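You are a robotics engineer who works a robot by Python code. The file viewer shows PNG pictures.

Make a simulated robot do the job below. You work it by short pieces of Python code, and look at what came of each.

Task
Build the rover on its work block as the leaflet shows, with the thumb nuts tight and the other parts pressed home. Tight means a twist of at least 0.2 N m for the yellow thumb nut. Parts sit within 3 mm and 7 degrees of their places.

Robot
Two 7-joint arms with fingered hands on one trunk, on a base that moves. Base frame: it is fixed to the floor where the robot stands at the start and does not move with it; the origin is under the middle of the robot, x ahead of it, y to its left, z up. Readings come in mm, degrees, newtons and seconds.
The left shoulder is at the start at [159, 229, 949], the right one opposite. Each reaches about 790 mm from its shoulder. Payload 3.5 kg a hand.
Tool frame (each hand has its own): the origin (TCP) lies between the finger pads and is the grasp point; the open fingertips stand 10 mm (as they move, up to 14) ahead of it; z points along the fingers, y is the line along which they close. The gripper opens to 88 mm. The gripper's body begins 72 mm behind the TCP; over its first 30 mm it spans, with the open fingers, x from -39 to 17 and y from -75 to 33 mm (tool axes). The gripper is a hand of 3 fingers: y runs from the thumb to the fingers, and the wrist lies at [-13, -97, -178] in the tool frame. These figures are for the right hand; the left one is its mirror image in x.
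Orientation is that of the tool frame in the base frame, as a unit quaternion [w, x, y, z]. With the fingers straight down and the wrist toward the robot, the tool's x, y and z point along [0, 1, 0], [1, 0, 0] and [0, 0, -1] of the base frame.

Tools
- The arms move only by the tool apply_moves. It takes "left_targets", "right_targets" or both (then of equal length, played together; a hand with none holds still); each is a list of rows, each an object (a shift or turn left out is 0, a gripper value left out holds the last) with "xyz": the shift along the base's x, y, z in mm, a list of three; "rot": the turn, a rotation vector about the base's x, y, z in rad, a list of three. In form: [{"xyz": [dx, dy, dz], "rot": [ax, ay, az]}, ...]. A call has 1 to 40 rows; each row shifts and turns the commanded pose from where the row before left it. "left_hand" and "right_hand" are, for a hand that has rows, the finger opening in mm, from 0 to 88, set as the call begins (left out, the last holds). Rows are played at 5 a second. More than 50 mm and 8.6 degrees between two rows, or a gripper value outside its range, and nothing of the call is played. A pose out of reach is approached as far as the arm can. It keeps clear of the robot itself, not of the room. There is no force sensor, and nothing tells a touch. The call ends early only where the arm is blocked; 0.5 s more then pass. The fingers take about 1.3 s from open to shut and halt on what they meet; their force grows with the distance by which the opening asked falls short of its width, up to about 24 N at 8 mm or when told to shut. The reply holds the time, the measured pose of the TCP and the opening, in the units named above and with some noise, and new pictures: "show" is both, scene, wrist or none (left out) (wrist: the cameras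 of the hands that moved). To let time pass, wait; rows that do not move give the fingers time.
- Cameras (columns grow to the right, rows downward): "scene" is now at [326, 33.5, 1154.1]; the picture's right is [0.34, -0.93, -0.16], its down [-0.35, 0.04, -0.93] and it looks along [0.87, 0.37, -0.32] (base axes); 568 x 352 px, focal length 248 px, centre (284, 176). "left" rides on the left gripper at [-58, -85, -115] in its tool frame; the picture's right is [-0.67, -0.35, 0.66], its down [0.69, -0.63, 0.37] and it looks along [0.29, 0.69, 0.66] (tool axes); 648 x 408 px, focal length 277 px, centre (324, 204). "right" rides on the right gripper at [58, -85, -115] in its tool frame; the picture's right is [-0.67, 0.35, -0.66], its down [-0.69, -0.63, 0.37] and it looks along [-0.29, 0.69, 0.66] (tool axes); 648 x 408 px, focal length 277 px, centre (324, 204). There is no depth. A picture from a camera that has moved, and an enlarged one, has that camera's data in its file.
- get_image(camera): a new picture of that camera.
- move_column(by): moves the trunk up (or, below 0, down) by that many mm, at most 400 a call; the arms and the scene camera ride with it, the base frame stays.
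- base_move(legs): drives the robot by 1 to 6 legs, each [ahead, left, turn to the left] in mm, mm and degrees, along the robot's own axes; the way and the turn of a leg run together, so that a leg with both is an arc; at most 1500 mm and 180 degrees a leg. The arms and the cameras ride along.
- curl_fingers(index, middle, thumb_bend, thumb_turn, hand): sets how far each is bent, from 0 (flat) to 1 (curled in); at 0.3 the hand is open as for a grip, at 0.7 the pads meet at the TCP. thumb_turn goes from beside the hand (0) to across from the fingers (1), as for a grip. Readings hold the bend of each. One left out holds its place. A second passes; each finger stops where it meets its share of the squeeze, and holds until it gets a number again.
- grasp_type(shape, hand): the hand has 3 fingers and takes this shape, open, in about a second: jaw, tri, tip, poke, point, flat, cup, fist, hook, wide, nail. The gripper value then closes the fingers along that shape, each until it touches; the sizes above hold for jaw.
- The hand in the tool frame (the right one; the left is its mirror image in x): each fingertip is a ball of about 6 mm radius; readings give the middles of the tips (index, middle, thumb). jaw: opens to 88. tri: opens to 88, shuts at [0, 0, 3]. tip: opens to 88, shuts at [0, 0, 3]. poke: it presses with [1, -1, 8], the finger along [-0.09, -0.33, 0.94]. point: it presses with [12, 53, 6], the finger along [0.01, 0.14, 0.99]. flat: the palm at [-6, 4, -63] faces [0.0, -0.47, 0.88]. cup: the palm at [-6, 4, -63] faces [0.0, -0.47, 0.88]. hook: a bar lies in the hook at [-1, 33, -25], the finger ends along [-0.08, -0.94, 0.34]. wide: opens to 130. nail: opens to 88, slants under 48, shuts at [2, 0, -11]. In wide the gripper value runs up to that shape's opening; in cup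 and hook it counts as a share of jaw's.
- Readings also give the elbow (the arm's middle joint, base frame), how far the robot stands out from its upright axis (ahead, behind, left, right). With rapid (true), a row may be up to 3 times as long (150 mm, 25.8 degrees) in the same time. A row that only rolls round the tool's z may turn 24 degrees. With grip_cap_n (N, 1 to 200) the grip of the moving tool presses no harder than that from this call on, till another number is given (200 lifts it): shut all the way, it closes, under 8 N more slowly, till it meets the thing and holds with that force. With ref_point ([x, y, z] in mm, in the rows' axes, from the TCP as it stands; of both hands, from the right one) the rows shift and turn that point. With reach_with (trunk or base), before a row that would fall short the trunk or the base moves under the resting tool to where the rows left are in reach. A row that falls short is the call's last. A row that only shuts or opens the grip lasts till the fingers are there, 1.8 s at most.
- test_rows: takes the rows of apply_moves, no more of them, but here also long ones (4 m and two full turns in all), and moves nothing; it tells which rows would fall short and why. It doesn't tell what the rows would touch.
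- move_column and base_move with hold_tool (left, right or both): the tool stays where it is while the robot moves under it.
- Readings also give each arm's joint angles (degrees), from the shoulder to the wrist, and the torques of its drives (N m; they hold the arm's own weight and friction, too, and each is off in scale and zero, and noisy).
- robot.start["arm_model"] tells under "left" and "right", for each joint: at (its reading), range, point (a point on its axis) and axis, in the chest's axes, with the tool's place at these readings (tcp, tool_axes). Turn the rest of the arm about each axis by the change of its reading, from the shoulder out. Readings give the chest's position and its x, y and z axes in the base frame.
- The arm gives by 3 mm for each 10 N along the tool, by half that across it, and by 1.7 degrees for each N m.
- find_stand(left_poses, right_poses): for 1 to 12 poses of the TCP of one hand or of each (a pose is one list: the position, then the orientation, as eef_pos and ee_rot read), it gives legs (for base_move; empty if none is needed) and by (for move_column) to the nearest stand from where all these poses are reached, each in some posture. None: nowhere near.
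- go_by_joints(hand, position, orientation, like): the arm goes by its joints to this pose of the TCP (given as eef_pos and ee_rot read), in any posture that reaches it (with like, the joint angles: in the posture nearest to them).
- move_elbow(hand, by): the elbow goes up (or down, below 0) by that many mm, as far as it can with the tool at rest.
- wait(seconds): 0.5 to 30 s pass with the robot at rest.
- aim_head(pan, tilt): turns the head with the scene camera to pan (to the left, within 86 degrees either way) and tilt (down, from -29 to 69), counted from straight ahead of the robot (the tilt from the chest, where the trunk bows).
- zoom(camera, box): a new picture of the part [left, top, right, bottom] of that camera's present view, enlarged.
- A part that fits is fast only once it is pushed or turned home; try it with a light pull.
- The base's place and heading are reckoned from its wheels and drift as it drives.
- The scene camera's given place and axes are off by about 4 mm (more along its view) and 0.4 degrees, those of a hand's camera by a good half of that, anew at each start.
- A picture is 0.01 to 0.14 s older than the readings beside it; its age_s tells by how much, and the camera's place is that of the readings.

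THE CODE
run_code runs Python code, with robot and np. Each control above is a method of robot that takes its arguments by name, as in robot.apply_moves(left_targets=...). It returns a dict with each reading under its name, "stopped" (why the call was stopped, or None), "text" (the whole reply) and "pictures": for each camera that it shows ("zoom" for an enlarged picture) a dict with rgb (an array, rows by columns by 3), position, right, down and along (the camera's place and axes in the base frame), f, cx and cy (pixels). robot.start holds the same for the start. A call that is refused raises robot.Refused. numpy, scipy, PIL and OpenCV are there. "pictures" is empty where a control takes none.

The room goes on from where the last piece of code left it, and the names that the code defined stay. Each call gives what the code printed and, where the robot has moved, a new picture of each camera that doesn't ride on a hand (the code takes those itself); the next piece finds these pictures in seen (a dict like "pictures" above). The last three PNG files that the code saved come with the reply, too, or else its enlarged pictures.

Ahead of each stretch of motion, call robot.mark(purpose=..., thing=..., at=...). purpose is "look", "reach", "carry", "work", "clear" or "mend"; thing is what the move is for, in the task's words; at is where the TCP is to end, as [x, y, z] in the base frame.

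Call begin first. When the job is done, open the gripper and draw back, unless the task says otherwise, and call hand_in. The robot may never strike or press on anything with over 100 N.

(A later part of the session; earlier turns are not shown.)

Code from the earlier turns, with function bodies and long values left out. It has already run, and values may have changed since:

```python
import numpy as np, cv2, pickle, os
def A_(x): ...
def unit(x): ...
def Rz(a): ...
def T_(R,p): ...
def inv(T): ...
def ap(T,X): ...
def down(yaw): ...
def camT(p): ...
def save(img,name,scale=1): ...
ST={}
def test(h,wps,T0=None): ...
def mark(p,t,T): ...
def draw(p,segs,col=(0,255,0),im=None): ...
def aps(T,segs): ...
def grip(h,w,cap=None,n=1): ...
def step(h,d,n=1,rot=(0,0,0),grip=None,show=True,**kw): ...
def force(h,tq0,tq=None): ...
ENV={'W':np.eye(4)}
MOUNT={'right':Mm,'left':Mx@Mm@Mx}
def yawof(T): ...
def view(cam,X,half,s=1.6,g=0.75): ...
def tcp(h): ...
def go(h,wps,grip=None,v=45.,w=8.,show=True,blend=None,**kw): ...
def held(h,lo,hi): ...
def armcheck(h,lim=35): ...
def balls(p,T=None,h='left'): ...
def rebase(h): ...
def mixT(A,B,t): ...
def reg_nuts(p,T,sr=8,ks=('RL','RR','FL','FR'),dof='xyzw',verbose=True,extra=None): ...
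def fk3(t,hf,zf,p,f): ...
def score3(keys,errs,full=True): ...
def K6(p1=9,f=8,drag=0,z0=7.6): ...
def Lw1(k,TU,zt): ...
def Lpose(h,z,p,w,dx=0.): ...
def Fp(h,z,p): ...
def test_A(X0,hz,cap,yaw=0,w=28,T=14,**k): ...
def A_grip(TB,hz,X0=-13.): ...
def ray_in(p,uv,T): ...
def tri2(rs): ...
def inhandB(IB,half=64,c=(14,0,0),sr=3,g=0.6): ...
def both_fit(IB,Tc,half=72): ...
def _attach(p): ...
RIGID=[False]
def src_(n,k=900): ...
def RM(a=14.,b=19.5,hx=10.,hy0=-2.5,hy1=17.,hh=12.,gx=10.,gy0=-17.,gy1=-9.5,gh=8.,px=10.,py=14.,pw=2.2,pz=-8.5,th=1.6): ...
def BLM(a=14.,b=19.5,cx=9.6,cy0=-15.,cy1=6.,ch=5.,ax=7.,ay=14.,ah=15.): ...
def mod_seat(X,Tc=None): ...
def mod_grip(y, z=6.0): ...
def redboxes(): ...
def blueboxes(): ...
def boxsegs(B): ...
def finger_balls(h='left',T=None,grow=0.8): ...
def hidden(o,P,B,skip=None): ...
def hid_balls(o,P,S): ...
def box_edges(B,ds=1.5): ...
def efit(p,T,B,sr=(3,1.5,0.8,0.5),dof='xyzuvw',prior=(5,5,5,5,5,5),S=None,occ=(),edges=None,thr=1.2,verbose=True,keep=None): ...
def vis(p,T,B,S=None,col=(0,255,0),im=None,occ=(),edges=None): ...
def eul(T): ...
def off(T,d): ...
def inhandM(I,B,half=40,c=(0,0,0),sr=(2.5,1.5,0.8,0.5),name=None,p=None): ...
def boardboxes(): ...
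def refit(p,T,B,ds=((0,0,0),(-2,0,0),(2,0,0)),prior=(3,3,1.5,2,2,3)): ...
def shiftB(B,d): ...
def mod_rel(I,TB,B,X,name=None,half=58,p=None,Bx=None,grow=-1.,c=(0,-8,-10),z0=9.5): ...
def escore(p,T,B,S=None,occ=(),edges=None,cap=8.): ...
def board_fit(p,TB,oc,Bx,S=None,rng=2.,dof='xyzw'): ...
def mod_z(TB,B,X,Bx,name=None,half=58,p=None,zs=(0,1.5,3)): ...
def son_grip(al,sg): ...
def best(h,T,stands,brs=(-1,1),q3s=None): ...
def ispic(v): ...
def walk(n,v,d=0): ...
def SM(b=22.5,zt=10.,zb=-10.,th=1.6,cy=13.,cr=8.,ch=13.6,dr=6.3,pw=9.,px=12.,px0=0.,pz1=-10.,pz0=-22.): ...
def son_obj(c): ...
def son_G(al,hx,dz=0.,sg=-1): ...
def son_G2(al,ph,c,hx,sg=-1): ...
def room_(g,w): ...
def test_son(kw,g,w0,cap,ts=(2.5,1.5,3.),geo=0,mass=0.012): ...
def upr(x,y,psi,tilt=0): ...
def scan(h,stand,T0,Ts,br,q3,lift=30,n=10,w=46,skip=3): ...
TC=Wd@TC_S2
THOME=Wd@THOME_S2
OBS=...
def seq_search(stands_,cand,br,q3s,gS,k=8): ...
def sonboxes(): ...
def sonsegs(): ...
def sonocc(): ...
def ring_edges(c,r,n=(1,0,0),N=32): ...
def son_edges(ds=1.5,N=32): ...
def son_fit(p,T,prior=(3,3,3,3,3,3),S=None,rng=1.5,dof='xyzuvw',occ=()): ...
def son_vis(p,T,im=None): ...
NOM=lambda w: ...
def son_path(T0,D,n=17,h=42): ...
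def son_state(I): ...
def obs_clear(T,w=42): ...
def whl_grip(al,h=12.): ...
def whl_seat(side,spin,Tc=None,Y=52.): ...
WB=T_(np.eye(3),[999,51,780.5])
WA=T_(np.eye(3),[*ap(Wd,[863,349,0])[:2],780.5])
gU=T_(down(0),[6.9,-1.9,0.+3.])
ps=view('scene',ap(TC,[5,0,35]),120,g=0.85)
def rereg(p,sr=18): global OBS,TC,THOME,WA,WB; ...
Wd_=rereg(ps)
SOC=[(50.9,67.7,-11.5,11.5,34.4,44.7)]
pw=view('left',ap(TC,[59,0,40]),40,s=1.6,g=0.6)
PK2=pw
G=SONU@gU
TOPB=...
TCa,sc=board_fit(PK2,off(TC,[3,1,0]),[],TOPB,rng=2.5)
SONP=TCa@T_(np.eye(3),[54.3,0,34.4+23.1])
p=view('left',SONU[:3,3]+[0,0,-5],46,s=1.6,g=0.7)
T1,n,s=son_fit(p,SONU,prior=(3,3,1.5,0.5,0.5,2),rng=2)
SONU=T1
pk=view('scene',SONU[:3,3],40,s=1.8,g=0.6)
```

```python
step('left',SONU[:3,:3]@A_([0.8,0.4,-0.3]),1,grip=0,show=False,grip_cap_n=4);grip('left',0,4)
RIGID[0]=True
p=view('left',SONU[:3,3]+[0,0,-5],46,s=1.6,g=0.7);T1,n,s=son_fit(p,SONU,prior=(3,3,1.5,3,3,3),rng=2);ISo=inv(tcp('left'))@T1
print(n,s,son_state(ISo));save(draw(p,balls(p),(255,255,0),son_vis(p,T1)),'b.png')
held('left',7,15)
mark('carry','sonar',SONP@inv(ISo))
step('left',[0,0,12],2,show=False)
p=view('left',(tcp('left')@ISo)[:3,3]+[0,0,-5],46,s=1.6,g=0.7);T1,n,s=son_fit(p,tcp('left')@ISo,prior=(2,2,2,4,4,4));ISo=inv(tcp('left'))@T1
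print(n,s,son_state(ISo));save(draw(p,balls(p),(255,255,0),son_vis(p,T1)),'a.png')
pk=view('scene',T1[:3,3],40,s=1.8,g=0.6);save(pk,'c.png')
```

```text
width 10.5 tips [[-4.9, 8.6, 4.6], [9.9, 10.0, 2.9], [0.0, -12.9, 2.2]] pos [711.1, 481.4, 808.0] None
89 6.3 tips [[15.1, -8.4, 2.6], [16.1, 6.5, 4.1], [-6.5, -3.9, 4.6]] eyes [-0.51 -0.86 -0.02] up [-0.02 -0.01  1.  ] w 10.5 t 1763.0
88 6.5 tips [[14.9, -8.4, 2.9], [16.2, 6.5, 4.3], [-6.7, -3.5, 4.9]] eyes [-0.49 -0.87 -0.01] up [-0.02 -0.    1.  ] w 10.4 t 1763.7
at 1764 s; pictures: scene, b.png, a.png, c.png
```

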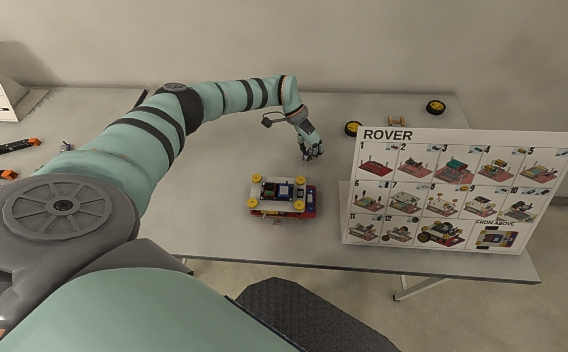

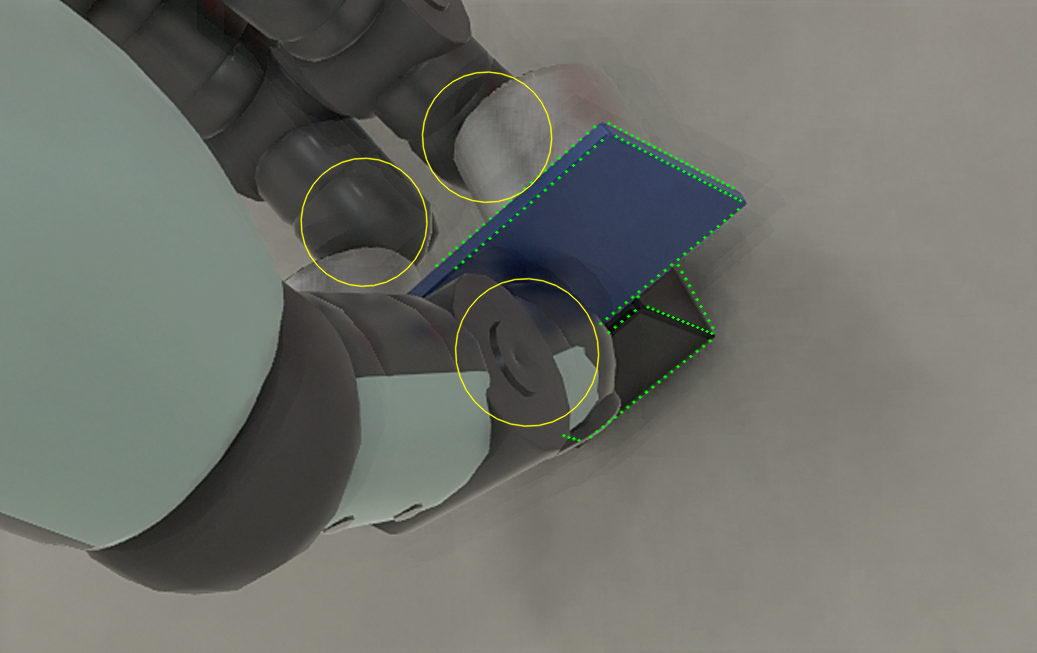

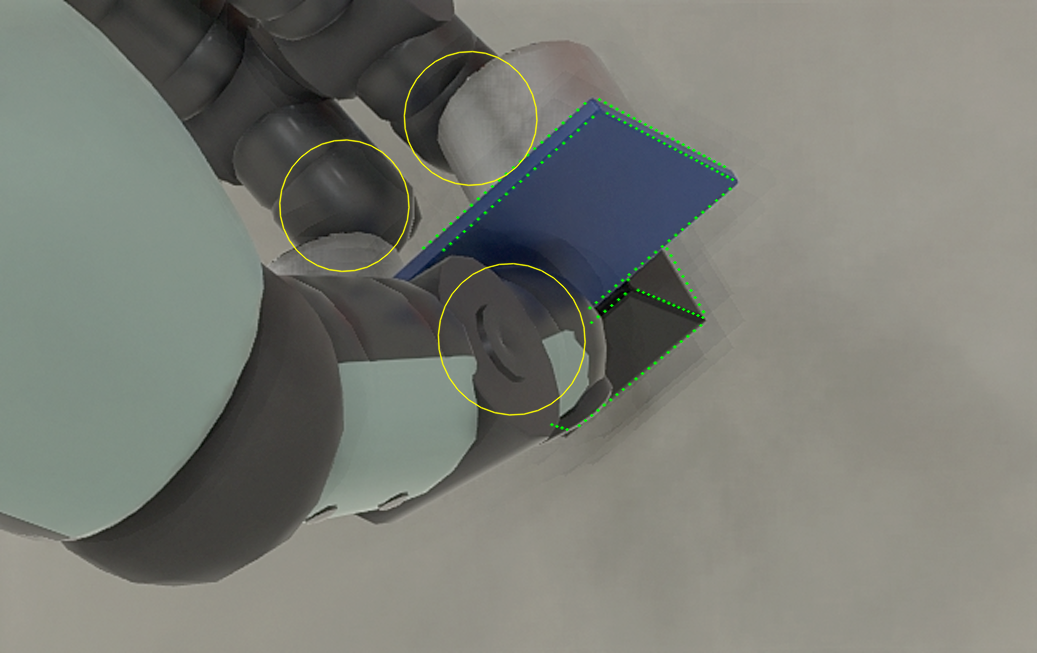

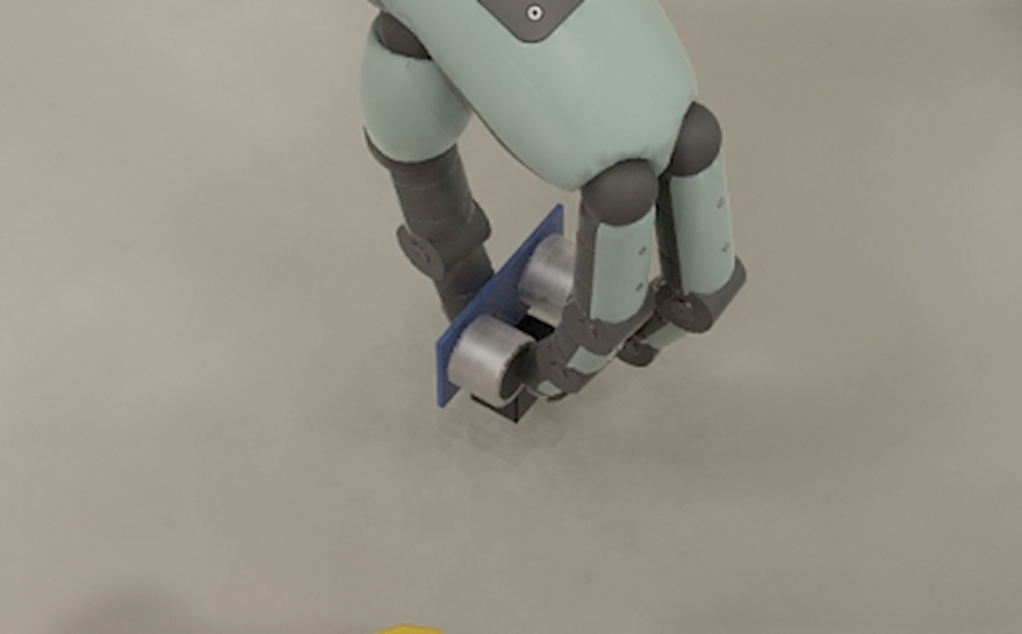

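```python
Ts=tcp('left')@ISo;ray_=unit(Ts[:3,3]-camT(p)[:3,3]);Ts=off(Ts,-4.1*ray_)
T1,n,s=son_fit(p,Ts,prior=(2,2,0.05,1,1,2),rng=0.5);ISo=inv(tcp('left'))@T1;print(n,s,son_state(ISo));save(son_vis(p,T1),'b.png')
TCa=T_(Rz(-86.2),off(TCa,[0,0,0])[:3,3]);TCa[:3,3]+=ap(T_(Rz(-87.12),[0,0,0]),[59.3,0,0])-ap(T_(Rz(-86.2),[0,0,0]),[59.3,0,0])
SONP=TCa@T_(np.eye(3),[54.3,0,34.4+23.1]);H=off(SONP,[0,0,10.3+5])@inv(ISo);T=tcp('left')
W=[off(mixT(T,H,0.12),[0,0,32]),off(mixT(T,H,0.45),[0,0,46]),off(mixT(T,H,0.85),[0,0,20]),H];test('left',W)
go('left',W,v=30,w=8);rebase('left');armcheck('left',25)
p=view('left',(tcp('left')@ISo)[:3,3]+[0,0,-16],54,s=1.6,g=0.7);T1,n,s=son_fit(p,tcp('left')@ISo,prior=(2,2,0.05,2,2,3));ISo=inv(tcp('left'))@T1;print(n,s,son_state(ISo))
save(vis(p,TCa,TOPB,finger_balls(),(0,200,255),son_vis(p,T1),occ=[(T1,sonocc())]),'a.png');PK3=p
pk=view('scene',ap(TC,[59,0,50]),40,s=1.8,g=0.6);save(pk,'c.png');PK4=pk
```

```text
85 6.3 tips [[17.2, -7.4, -0.8], [18.6, 7.5, 0.6], [-4.3, -2.4, 1.7]] eyes [-0.49 -0.87  0.01] up [-0.01  0.02  1.  ] w 10.4 t 1763.7
every row is in reach
left fingertips at the last pose, as now bent (base frame): [[555.0, 478.0, 885.0], [570.0, 478.0, 885.0], [558.0, 501.0, 887.0]]
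left at [558.8 488.3 888.2] e [-1.8 -1.9  0.9] [ 0.   0.1 -0.2] w 10.2 q [  52.   74.  -69.  122. -114.   43.  162.] elb [ 506.  849. 1158.] t 1766.0
 sw 7 clear [ 52. 429. 139.]
89 6.8 tips [[16.7, -7.8, 0.3], [18.1, 7.1, 1.7], [-4.8, -2.7, 2.6]] eyes [ 0.07 -1.   -0.01] up [ 0.   -0.01  1.  ] w 10.2 t 1766.0
at 1766 s; pictures: scene, b.png, a.png, c.png
```

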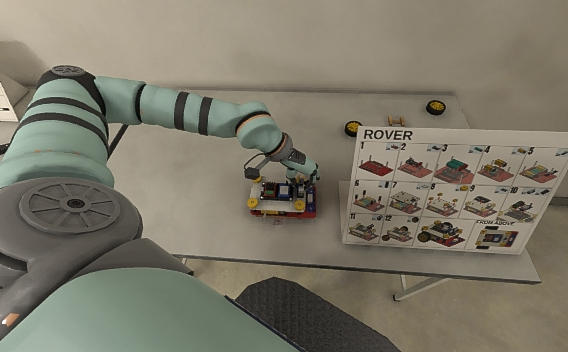

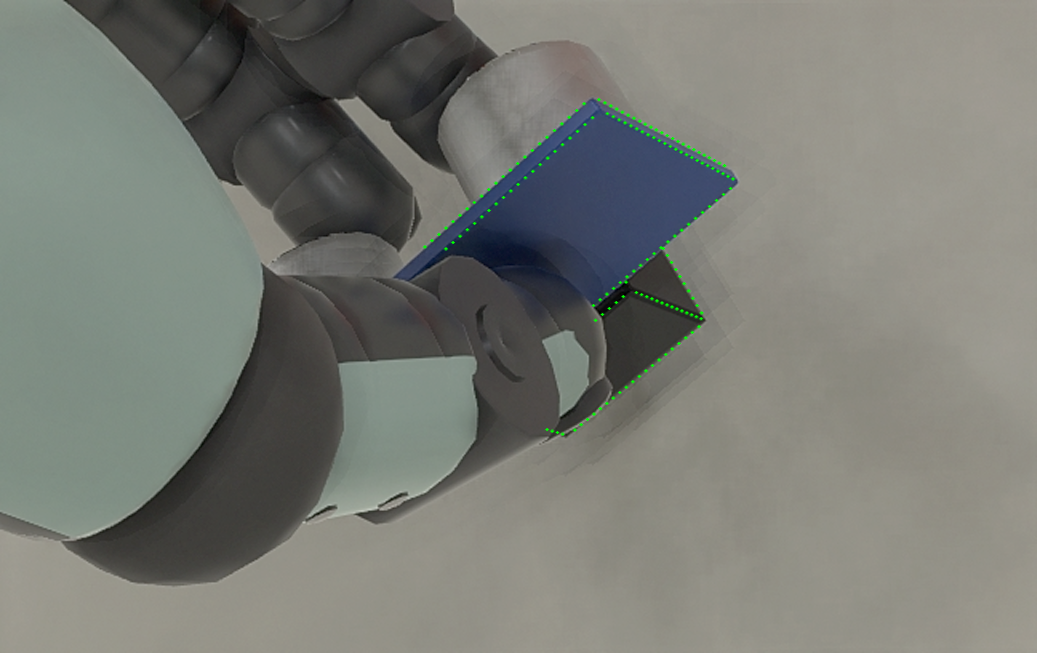

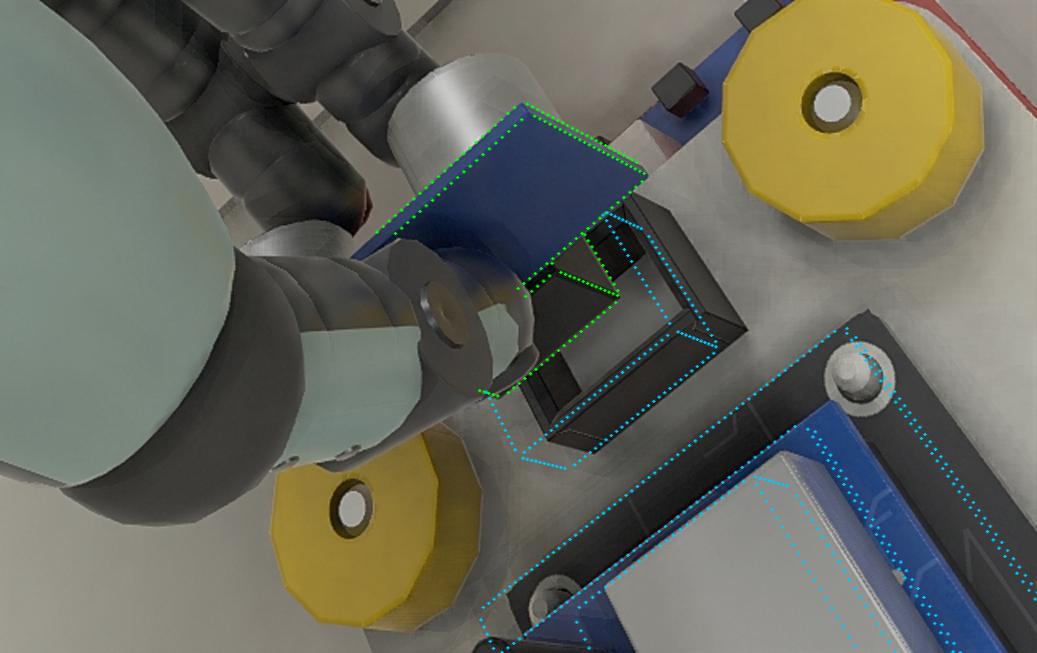

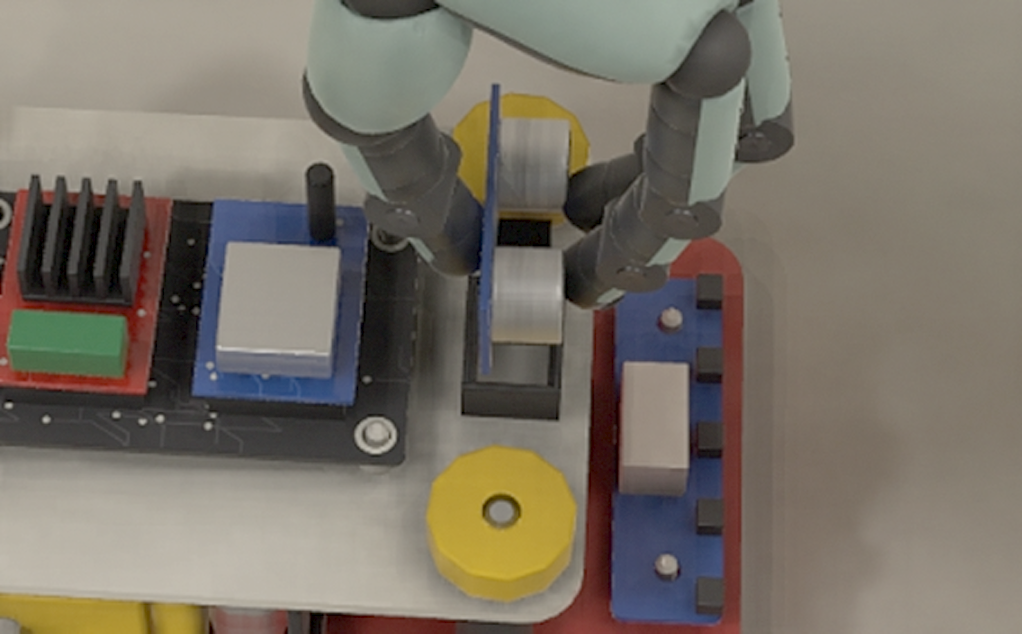

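```python
def son_rel(I,Tc,name=None,p=None,zp=0.05,rng=2.):
    p=view('left',(tcp('left')@I)[:3,3]+[0,0,-16],54,s=1.6,g=0.7) if p is None else p
    T1,n,s=son_fit(p,tcp('left')@I,prior=(2,2,zp,2,2,3));I1=inv(tcp('left'))@T1;print(n,s,son_state(I1));oc=[(T1,sonocc())]
    Tb,sc=board_fit(p,Tc,oc,TOPB,rng=rng);Tk,nk=efit(p,Tb,SOC,sr=(1.2,0.7,0.5),thr=1.,S=finger_balls(),occ=oc,dof='xy',verbose=False)
    E=inv(Tk@T_(np.eye(3),[54.3,0,57.5]))@T1;print('rover',Tb[:3,3].round(1),round(yawof(Tb),1),sc,'socket shift',(inv(Tb)@Tk)[:3,3].round(2),nk,'| plug foot vs seat',(ap(E,[5,0,-23.1])-[5,0,-23.1]).round(2),eul(E))
    if name: save(vis(p,Tk,SOC,finger_balls(),(255,120,0),vis(p,Tb,TOPB[:-1],finger_balls(),(0,200,255),son_vis(p,T1),occ=oc),occ=oc),name)
    return I1,Tk,p
Tn,_=reg_nuts(PK3,off(TCa,[-4,0,0]),6,ks=('FL','FR'))
ISo,TCa,p=son_rel(ISo,T_(Rz(-86.2),Tn[:3,3]),'a.png',PK3)
```

```text
['nFL', 'nFR']
C [554.74 551.23 809.6 ] [  0.     0.   -85.99] sd [0.3  0.31 0.55 0.22] 
 rms 0.04 [('l0.nFL', 0.05), ('l0.nFR', 0.03)] cam dev [0.]
90 6.9 tips [[16.1, -8.1, 1.4], [17.5, 6.7, 2.8], [-5.4, -3.1, 3.5]] eyes [ 0.07 -1.   -0.01] up [ 0.   -0.01  1.  ] w 10.2 t 1766.0
rover [554.8 550.6 808.5] -86.3 6.9 socket shift [-0.27 -0.15  0.  ] 57 | plug foot vs seat [ 1.45  2.26 16.79] [-0.1  0.8  0.2]
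at 1766 s; pictures: a.png
```

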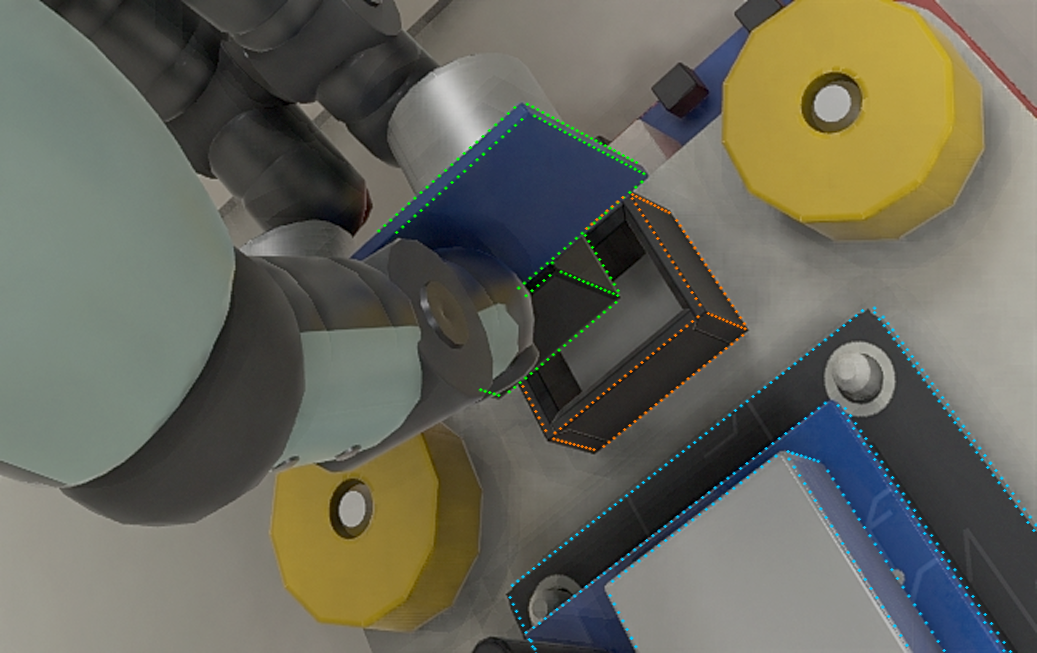

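```python
def son_depth(I,p):
    Ts=tcp('left')@I;tp=ap(inv(I),A_(ST['left_fingertips']));mid=(tp[:2,0].mean()+tp[2,0])/2;ray_=unit(Ts[:3,3]-camT(p)[:3,3]);k=(6.55-mid)/(ray_@Ts[:3,0]);return inv(tcp('left'))@off(Ts,-k*ray_)
ISo=son_depth(ISo,PK3)
def son_rel(I,Tc,name=None,p=None,rng=2.,dof='xyuvw'):
    p=view('left',(tcp('left')@I)[:3,3]+[0,0,-16],54,s=1.6,g=0.7) if p is None else p
    T1,n,s=son_fit(p,tcp('left')@I,prior=(2,2,2,2,2,3),dof=dof,rng=0.01);I1=inv(tcp('left'))@T1;print(n,s,son_state(I1));oc=[(T1,sonocc())]
    Tb,sc=board_fit(p,Tc,oc,TOPB,rng=rng);Tk,nk=efit(p,Tb,SOC,sr=(1.2,0.7,0.5),thr=1.,S=finger_balls(),occ=oc,dof='xy',verbose=False)
    E=inv(Tk@T_(np.eye(3),[54.3,0,57.5]))@T1;print('rover',Tb[:3,3].round(1),round(yawof(Tb),1),sc,'socket shift',(inv(Tb)@Tk)[:3,3].round(2),nk,'| plug foot vs seat',(ap(E,[5,0,-23.1])-[5,0,-23.1]).round(2),eul(E))
    if name: save(vis(p,Tk,SOC,finger_balls(),(255,120,0),vis(p,Tb,TOPB[:-1],finger_balls(),(0,200,255),son_vis(p,T1),occ=oc),occ=oc),name)
    return I1,Tk,p
ISo,TCa,p=son_rel(ISo,TCa,None,PK3)
E=inv(TCa)@tcp('left')@ISo
Tsc,_=reg_nuts(PK4,TC,4,ks=('FR',),dof='xy');Tsc,nk=efit(PK4,Tsc,TOPB,sr=(1.5,0.8),dof='xy',occ=[(Tsc@E,sonocc())],S=finger_balls())
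Ts2,n=efit(PK4,Tsc@E,sonocc(),sr=(2,1.2,0.7),edges=son_edges(),dof='xyw',S=finger_balls());print('scene: sonar shift',(inv(Tsc@E)@Ts2)[:3,3].round(2))
save(draw(PK4,aps(Tsc@E,sonsegs())+aps(Tsc,boxsegs(SOC))),'b.png')
SONP=TCa@T_(np.eye(3),[54.3,0,57.5])
go('left',[off(SONP,[0,0,12.2])@inv(ISo)],v=3,w=2)
ISo,TCa,p=son_rel(ISo,TCa,'a.png')
```

```text
90 6.8 tips [[17.0, -7.6, -0.1], [18.4, 7.2, 1.3], [-4.5, -2.6, 2.2]] eyes [ 0.07 -1.   -0.01] up [ 0.   -0.01  1.  ] w 10.2 t 1766.0
rover [554.8 550.5 808.4] -86.3 6.9 socket shift [-0.26 -0.15  0.  ] 57 | plug foot vs seat [ 0.71  1.76 18.28] [-0.1  0.3  0.1]
['nFR']
C [553.64 550.26 809.69] [  0.     0.   -86.04] sd [0.29 0.32] 
 rms 0.0 [('s0.nFR', 0.0)] cam dev [0.]
 efit n 702 good 469 d [-0.06 -0.03] sd [0.02 0.02]
 efit n 211 good 178 d [-1.13  0.    0.47] sd [0.02 0.09 0.08]
scene: sonar shift [-1.13  0.    0.  ]
left at [556.2 488.1 882.5] e [ 1.8 -0.2  0.7] [ 0.4  0.1 -0.1] w 10.2 q [  51.   74.  -69.  121. -115.   42.  162.] elb [ 504.  851. 1156.] t 1767.2
89 7.0 tips [[16.9, -7.6, -0.1], [18.3, 7.3, 1.3], [-4.6, -2.6, 2.2]] eyes [ 0.06 -1.   -0.  ] up [-0. -0.  1.] w 10.2 t 1767.2
rover [552.9 549.9 807.2] -86.4 7.0 socket shift [-0.12 -0.14  0.  ] 54 | plug foot vs seat [-0.65  2.08 13.31] [ 0.   0.1 -0. ]
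at 1767 s; pictures: scene, b.png, a.png
```

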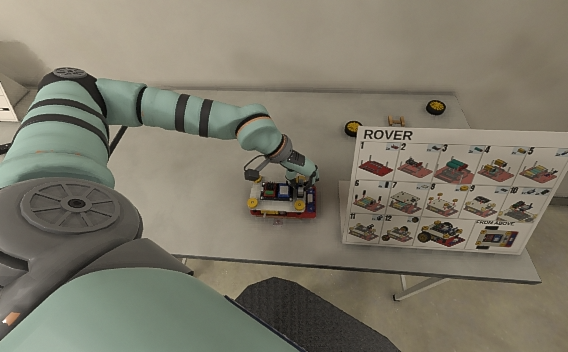

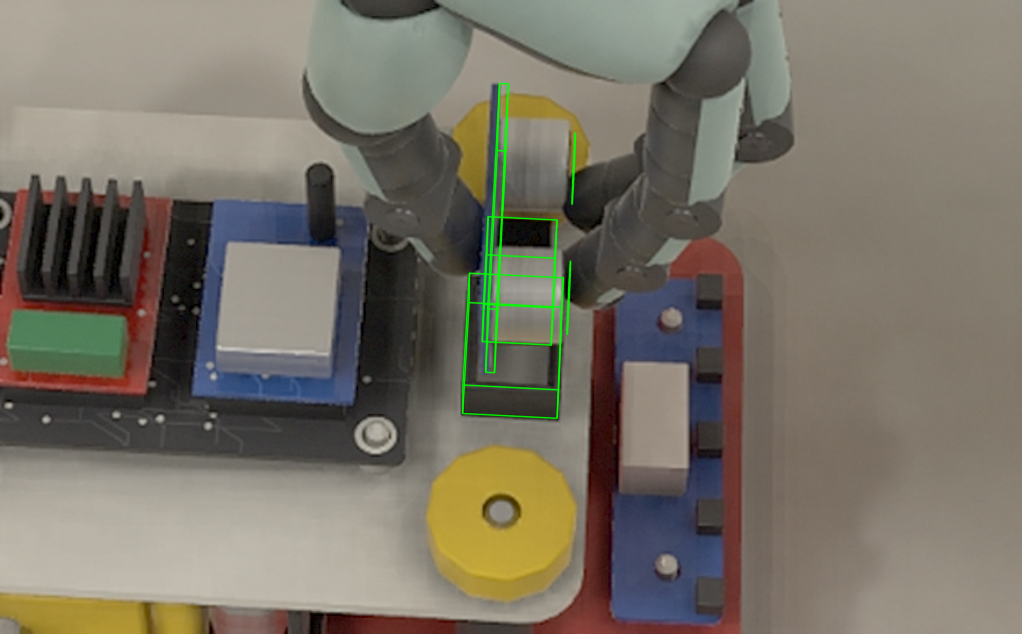

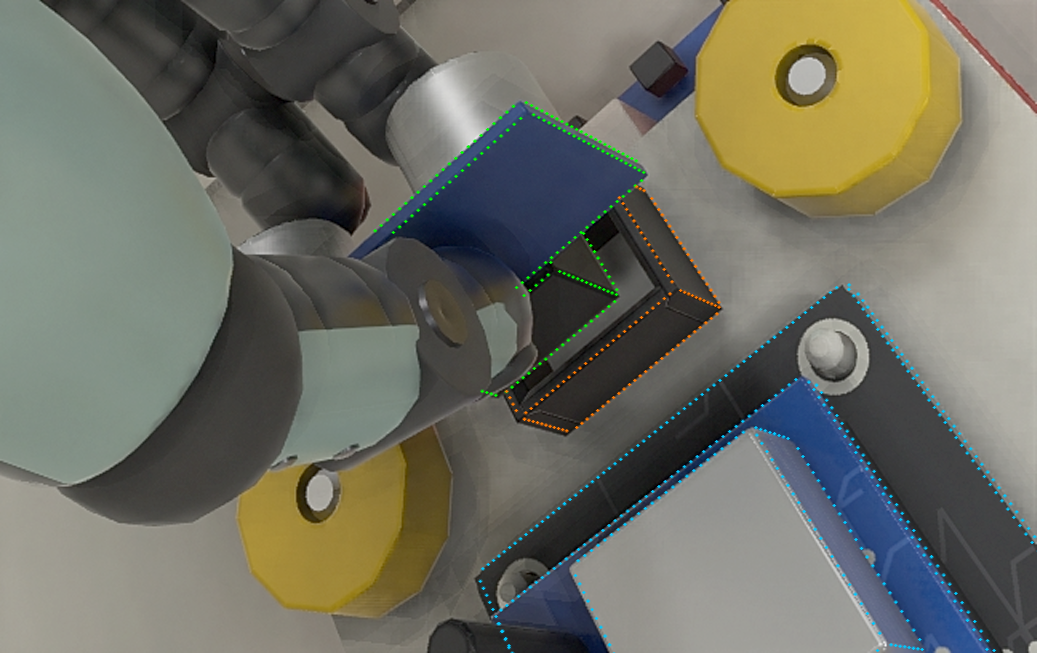

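```python
def son_scene(I,Tc,name=None):
    E=inv(Tc)@tcp('left')@I;pk=view('scene',ap(TC,[59,0,50]),40,s=1.8,g=0.6);S=finger_balls()
    Tsc,_=reg_nuts(pk,TC,4,ks=('FR',),dof='xy',verbose=False);Tsc,nk=efit(pk,Tsc,TOPB,sr=(1.5,0.8),dof='xy',occ=[(Tsc@E,sonocc())],S=S,verbose=False)
    Ts2,n=efit(pk,Tsc@E,sonocc(),sr=(2,1.2,0.7),edges=son_edges(),dof='xyw',S=S,verbose=False);d=(inv(Tsc@E)@Ts2)[:3,3];print('scene: sonar shift',d.round(2),n)
    if name: save(draw(pk,aps(Ts2,sonsegs())+aps(Tsc,boxsegs(SOC))),name)
    return d
Ts=tcp('left')@ISo;ISo=inv(tcp('left'))@off(Ts,-2.1*unit(Ts[:3,3]-camT(p)[:3,3]))
SONP=TCa@T_(np.eye(3),[54.3,0,57.5])
go('left',[off(SONP,[0,0,11.8])@inv(ISo)],v=2,w=2)
ISo,TCa,p=son_rel(ISo,TCa,'a.png');d=son_scene(ISo,TCa,'b.png')
```

```text
left at [555.  486.3 879.3] e [2.3 1.1 0.6] [ 0.4  0.2 -0.1] w 10.2 q [  51.   73.  -69.  121. -116.   42.  163.] elb [ 504.  847. 1155.] t 1767.8
66 4.2 tips [[18.3, -6.5, -1.4], [19.8, 8.3, -0.3], [-3.2, -1.3, 0.6]] eyes [ 0.07 -1.   -0.01] up [-0.02 -0.01  1.  ] w 10.2 t 1767.8
rover [556.5 549.6 806.5] -86.5 6.2 socket shift [-0.2  -0.18  0.  ] 55 | plug foot vs seat [-0.88 -3.3  12.56] [1.2 0.4 0.7]
scene: sonar shift [0.54 2.17 0.  ] 170
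at 1768 s; pictures: scene, a.png, b.png
```

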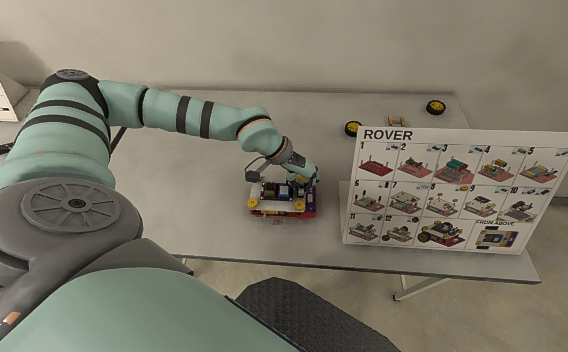

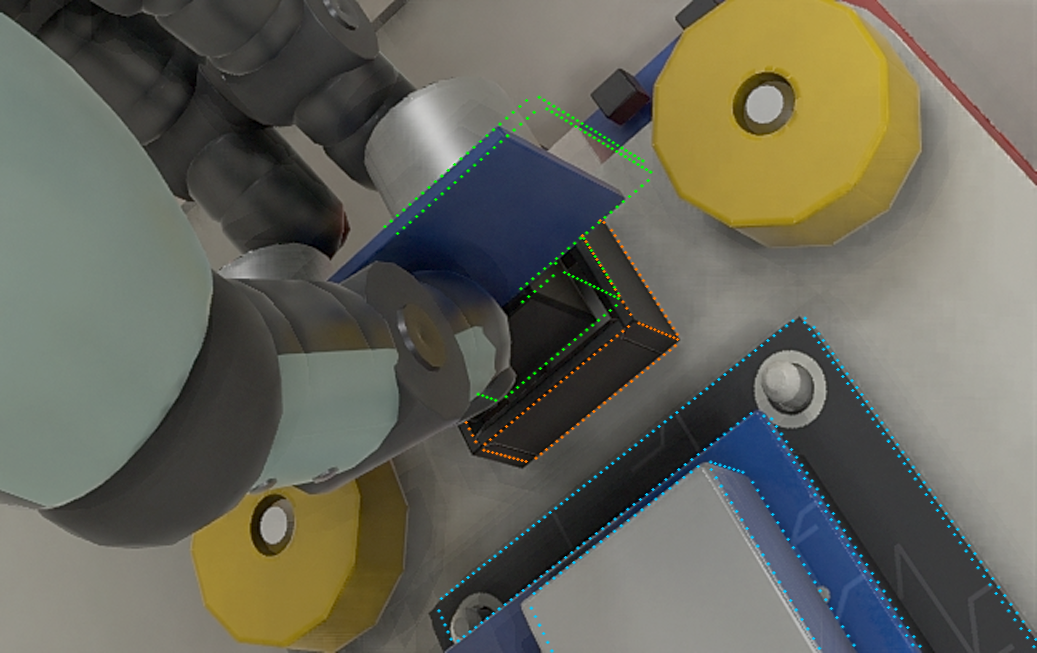

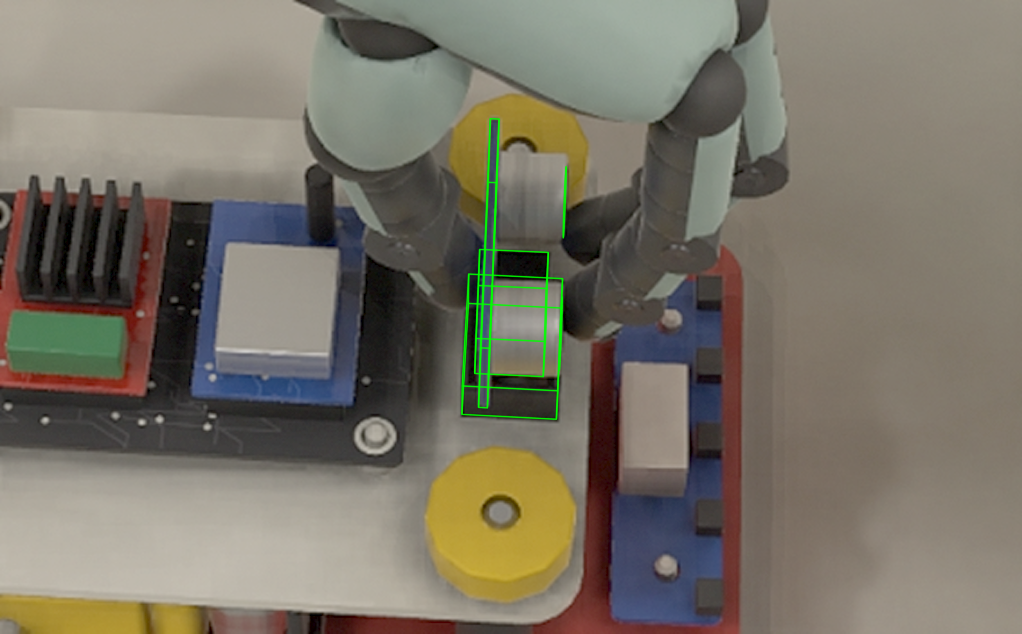

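```python
src_('_attach',900)
print((inv(tcp('left'))@camT(p))[:3,3],(inv(tcp('left'))@camT(PK3))[:3,3],MOUNT['left'][:3,3])
Ts=tcp('left')@ISo;T1,n,s=son_fit(p,off(Ts,TCa[:3,1]*2.6),prior=(2,2,2,1,1,2),dof='xyuvw',rng=1.5);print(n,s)
E=inv(TCa@T_(np.eye(3),[54.3,0,57.5]))@T1;print((ap(E,[5,0,-23.1])-[5,0,-23.1]).round(2),eul(E),(inv(Ts)@T1)[:3,3])
save(vis(p,TCa,SOC,finger_balls(),(255,120,0),son_vis(p,T1),occ=[(T1,sonocc())]),'a.png')
```

```text
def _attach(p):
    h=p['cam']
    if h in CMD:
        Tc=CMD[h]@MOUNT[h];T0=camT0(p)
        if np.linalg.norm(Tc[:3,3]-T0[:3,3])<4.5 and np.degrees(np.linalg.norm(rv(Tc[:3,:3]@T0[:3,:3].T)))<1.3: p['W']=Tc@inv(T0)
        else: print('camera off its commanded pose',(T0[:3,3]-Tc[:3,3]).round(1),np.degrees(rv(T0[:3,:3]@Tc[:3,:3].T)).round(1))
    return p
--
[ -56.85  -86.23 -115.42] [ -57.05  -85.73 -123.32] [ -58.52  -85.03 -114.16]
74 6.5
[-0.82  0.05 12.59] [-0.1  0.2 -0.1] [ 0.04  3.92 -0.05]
at 1768 s; pictures: a.png
```

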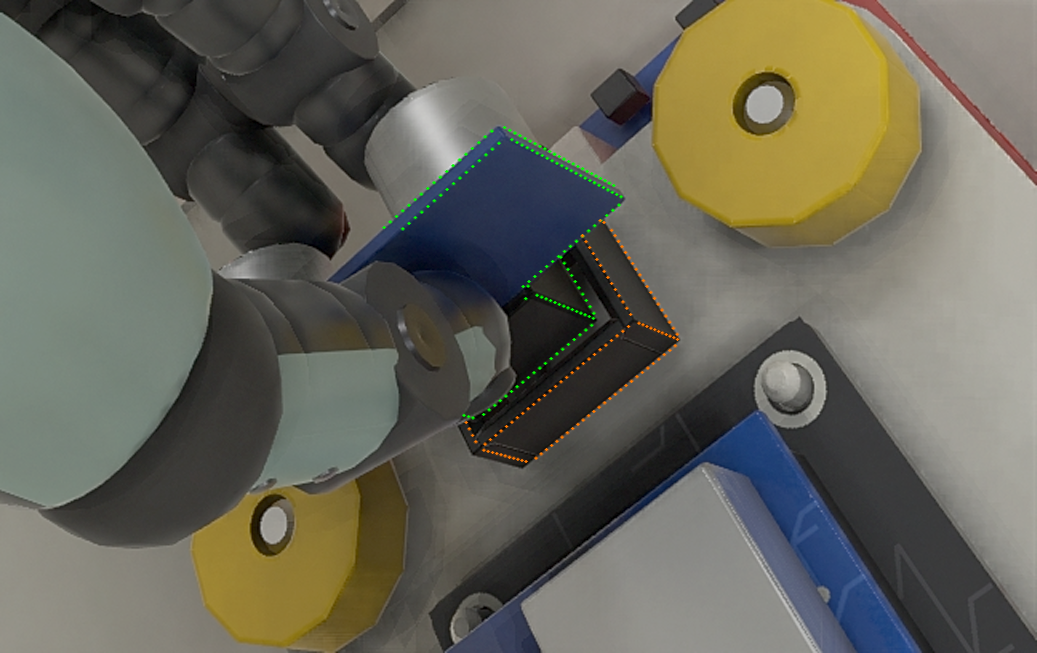

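```python
ISo=inv(tcp('left'))@T1;tq0=A_(ST['left_joint torques'])
step('left',TCa[:3,:3]@A_([0.4,0.1,-7.5]),4,show=False);print('F',force('left',tq0).round(1),ST['left_eef_pos'])
def son_in(Tc,name=None,zs=(0,2,4,6,8,10)):
    p=view('left',ap(Tc,[54.3,0,46]),54,s=1.6,g=0.7);S=finger_balls();S0=Tc@T_(np.eye(3),[54.3,0,57.5])
    Tb,sc=board_fit(p,Tc,[(off(S0,[0,0,3]),sonocc())],TOPB,rng=2.5);S0=Tb@T_(np.eye(3),[54.3,0,57.5]);E_=son_edges();oc=[(Tb,SOC)]
    R=[efit(p,off(S0,[0,0,z]),sonocc(),sr=(1.5,0.8,0.5),thr=1.5,S=S,prior=(.2,.2,2,1,1,1),edges=E_,occ=oc,dof='zuvw',verbose=False)[0] for z in zs];T1=max(R,key=lambda T:escore(p,T,sonocc(),S,oc,edges=E_));E=inv(S0)@T1
    print('t %.1f rover'%ST['t'],Tb[:3,3].round(1),sc,'| sonar vs seat',E[:3,3].round(2),eul(E),round(escore(p,T1,sonocc(),S,oc,edges=E_),1))
    if name: save(vis(p,Tb,TOPB,S,(0,200,255),vis(p,T1,sonocc(),S,edges=son_edges(0.8,64),occ=oc),occ=[(T1,sonocc())]),name)
    return Tb,T1,p
TCa,T1,p=son_in(TCa,'a.png')
```

```text
F [-0.   1.3  1.4] [557.5, 488.1, 871.1]
t 1769.1 rover [552.4 549.1 809.9] 6.4 | sonar vs seat [0.   0.   2.25] [-2.2  0.8 -2.1] 6.4
at 1769 s; pictures: scene, a.png
```

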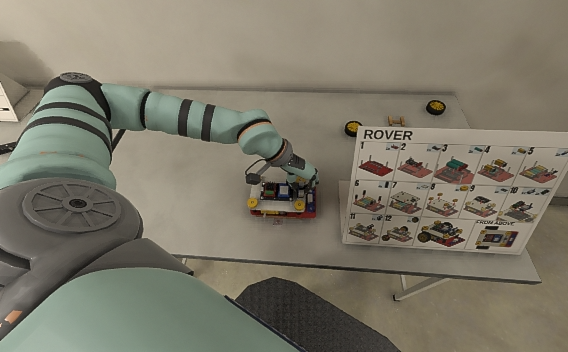

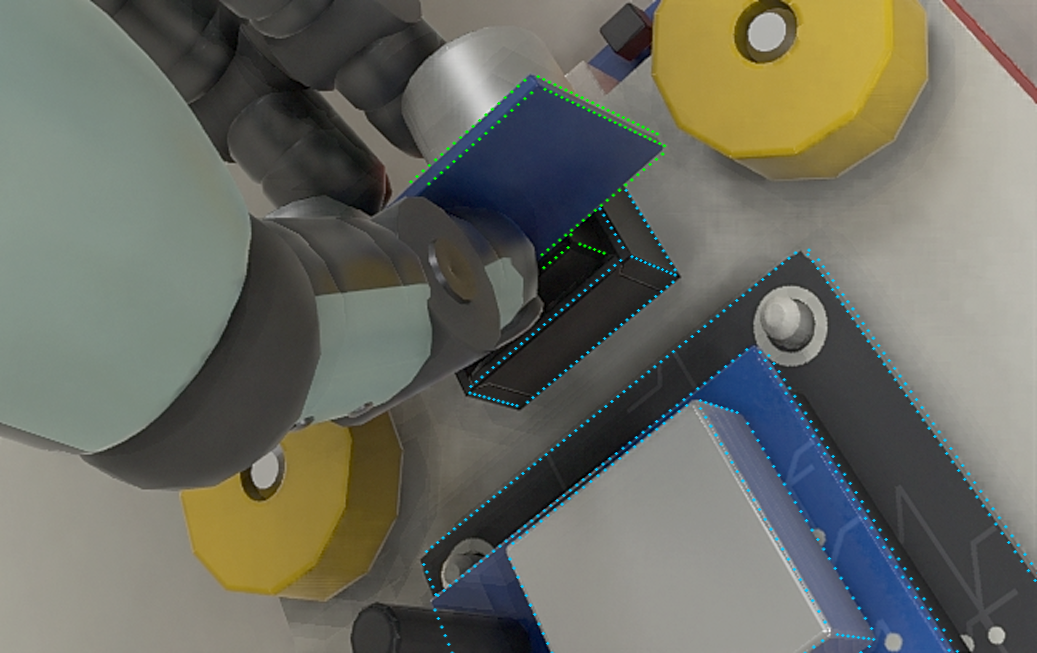

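```python
mark('work','sonar',off(tcp('left'),[0,0,-4]))
step('left',TCa[:3,:3]@A_([0,-0.8,-4.]),2,show=False);print('F',force('left',tq0).round(1),ST['left_eef_pos'])
TCa,T1,p=son_in(TCa,'b.png',zs=(-1,0.5,2,4))
step('left',[0,0,1.],1,grip=22,show=False,grip_cap_n=200)
S0_=TCa@T_(np.eye(3),[54.3,0,57.5]);P0=S0_@T_(down(0),[1.5,-1.9,12.7+3.1+5])
go('left',[off(tcp('left'),[0,0,16]),P0],v=10);rebase('left')
TCa,T1,p=son_in(TCa,'a.png',zs=(-1,0.5,2,4))
print('tips',ap(inv(T1)@tcp('left'),A_(ST['left_fingertips'])).round(1).tolist())
pk=view('scene',ap(TC,[59,0,50]),40,s=1.8,g=0.6);save(pk,'c.png')
```

```text
F [-0.6  0.1 -2.8] [556.8, 486.5, 870.2]
t 1769.8 rover [552.3 549.5 807.7] 6.5 | sonar vs seat [0.   0.   1.51] [-0.7  0.9  0.4] 7.2
left at [554.  493.7 886. ] e [ 1.7 -0.6 -0.5] [ 0.  -0.   0.2] w 20.2 q [  50.   75.  -68.  123. -118.   42.  164.] elb [ 499.  859. 1157.] t 1772.3
t 1772.3 rover [557.4 548.6 804.7] 6.1 | sonar vs seat [0.   0.   2.87] [0.8 2.8 1.7] 6.3
tips [[16.9, -9.4, 17.7], [16.6, 5.6, 17.2], [-18.4, -3.4, 16.1]]
at 1772 s; pictures: scene, b.png, a.png, c.png
```

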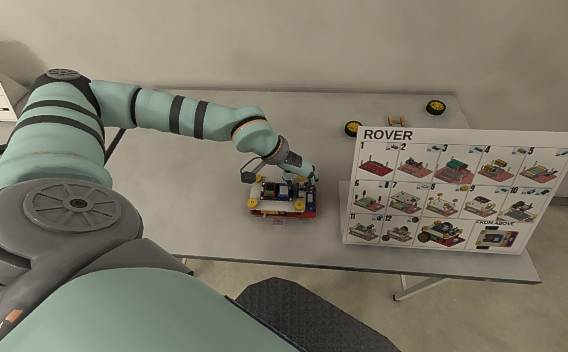

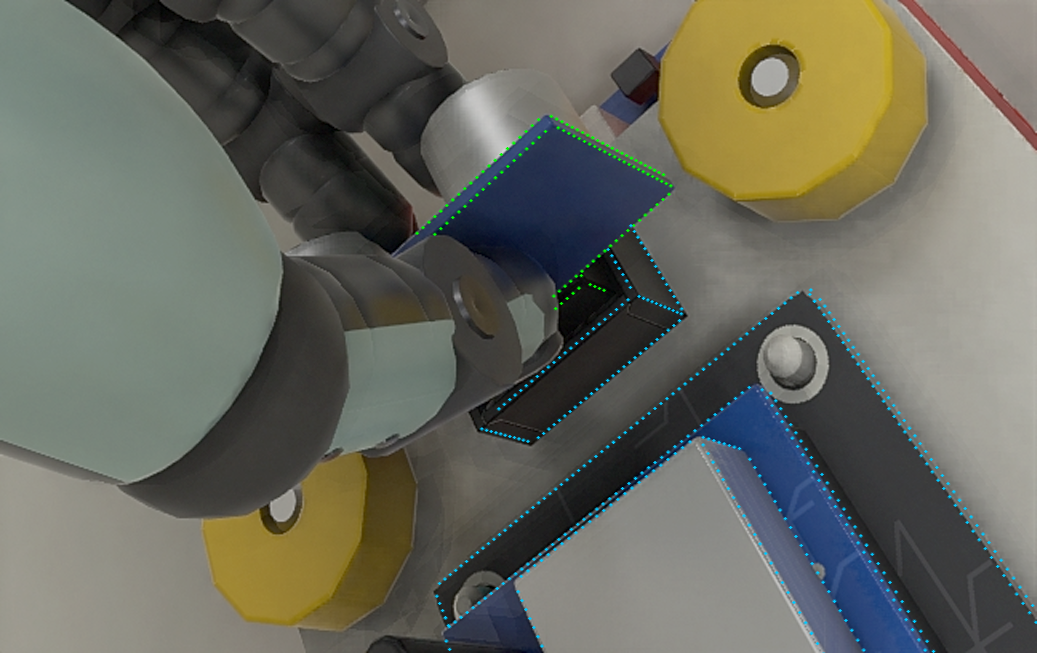

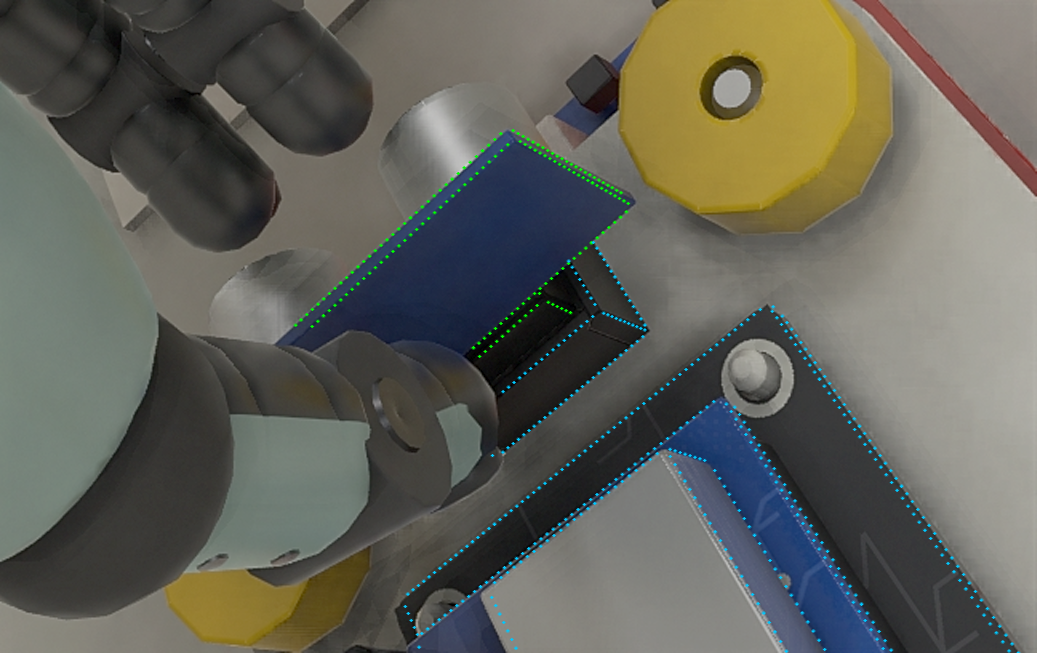

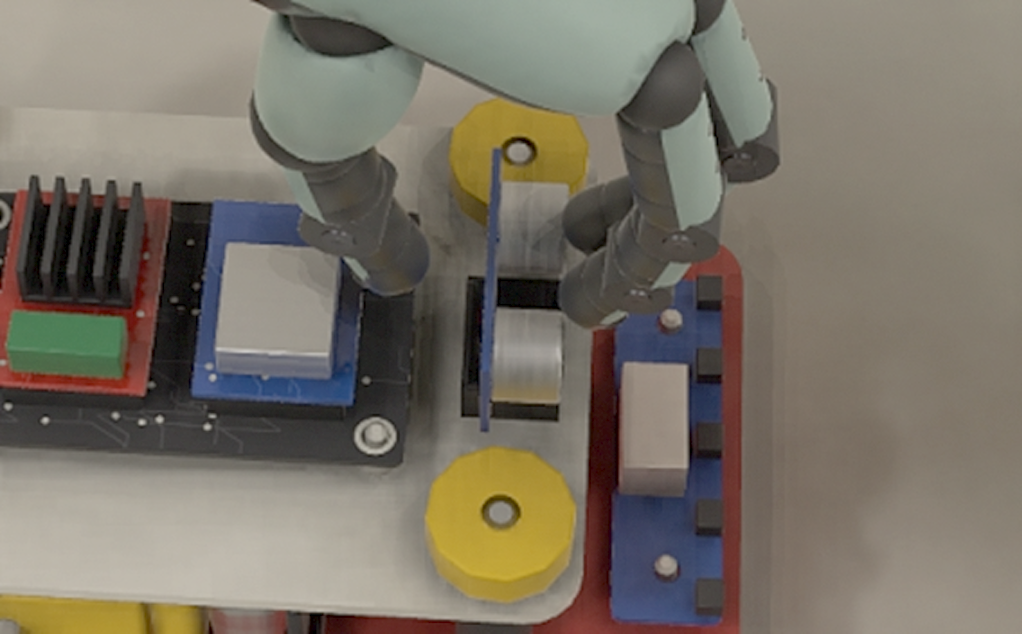

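```python
step('left',TCa[:3,:3]@A_([1.6,1.4,-1.5]),1,grip=2,show=False,grip_cap_n=6);print(ST['left_gripper_width'],ST['left_fingertips'])
tq0=A_(ST['left_joint torques'])
step('left',[0,0,-7],3,show=False);print('F',force('left',tq0).round(1),ST['left_eef_pos'],ST['left_fingertips'])
TCa2,T1,p=son_in(T_(TCa[:3,:3],[555,549,807]),'a.png',zs=(-1,0.5,2,4))
pk=view('scene',ap(TC,[59,0,50]),40,s=1.8,g=0.6);save(pk,'c.png')
```

```text
5.2 [[-4.8, 10.1, 4.1], [9.7, 12.6, 3.4], [0.1, -9.3, 3.4]]
F [  0.5   0.8 -13.4] [555.4, 490.7, 884.0] [[-3.5, 9.3, 3.0], [10.1, 11.2, 2.7], [-0.6, -8.2, 1.2]]
t 1773.9 rover [554.9 551.5 808.5] 6.3 | sonar vs seat [0.  0.  1.6] [-0.7  1.5  0.8] 6.8
at 1774 s; pictures: scene, a.png, c.png
```

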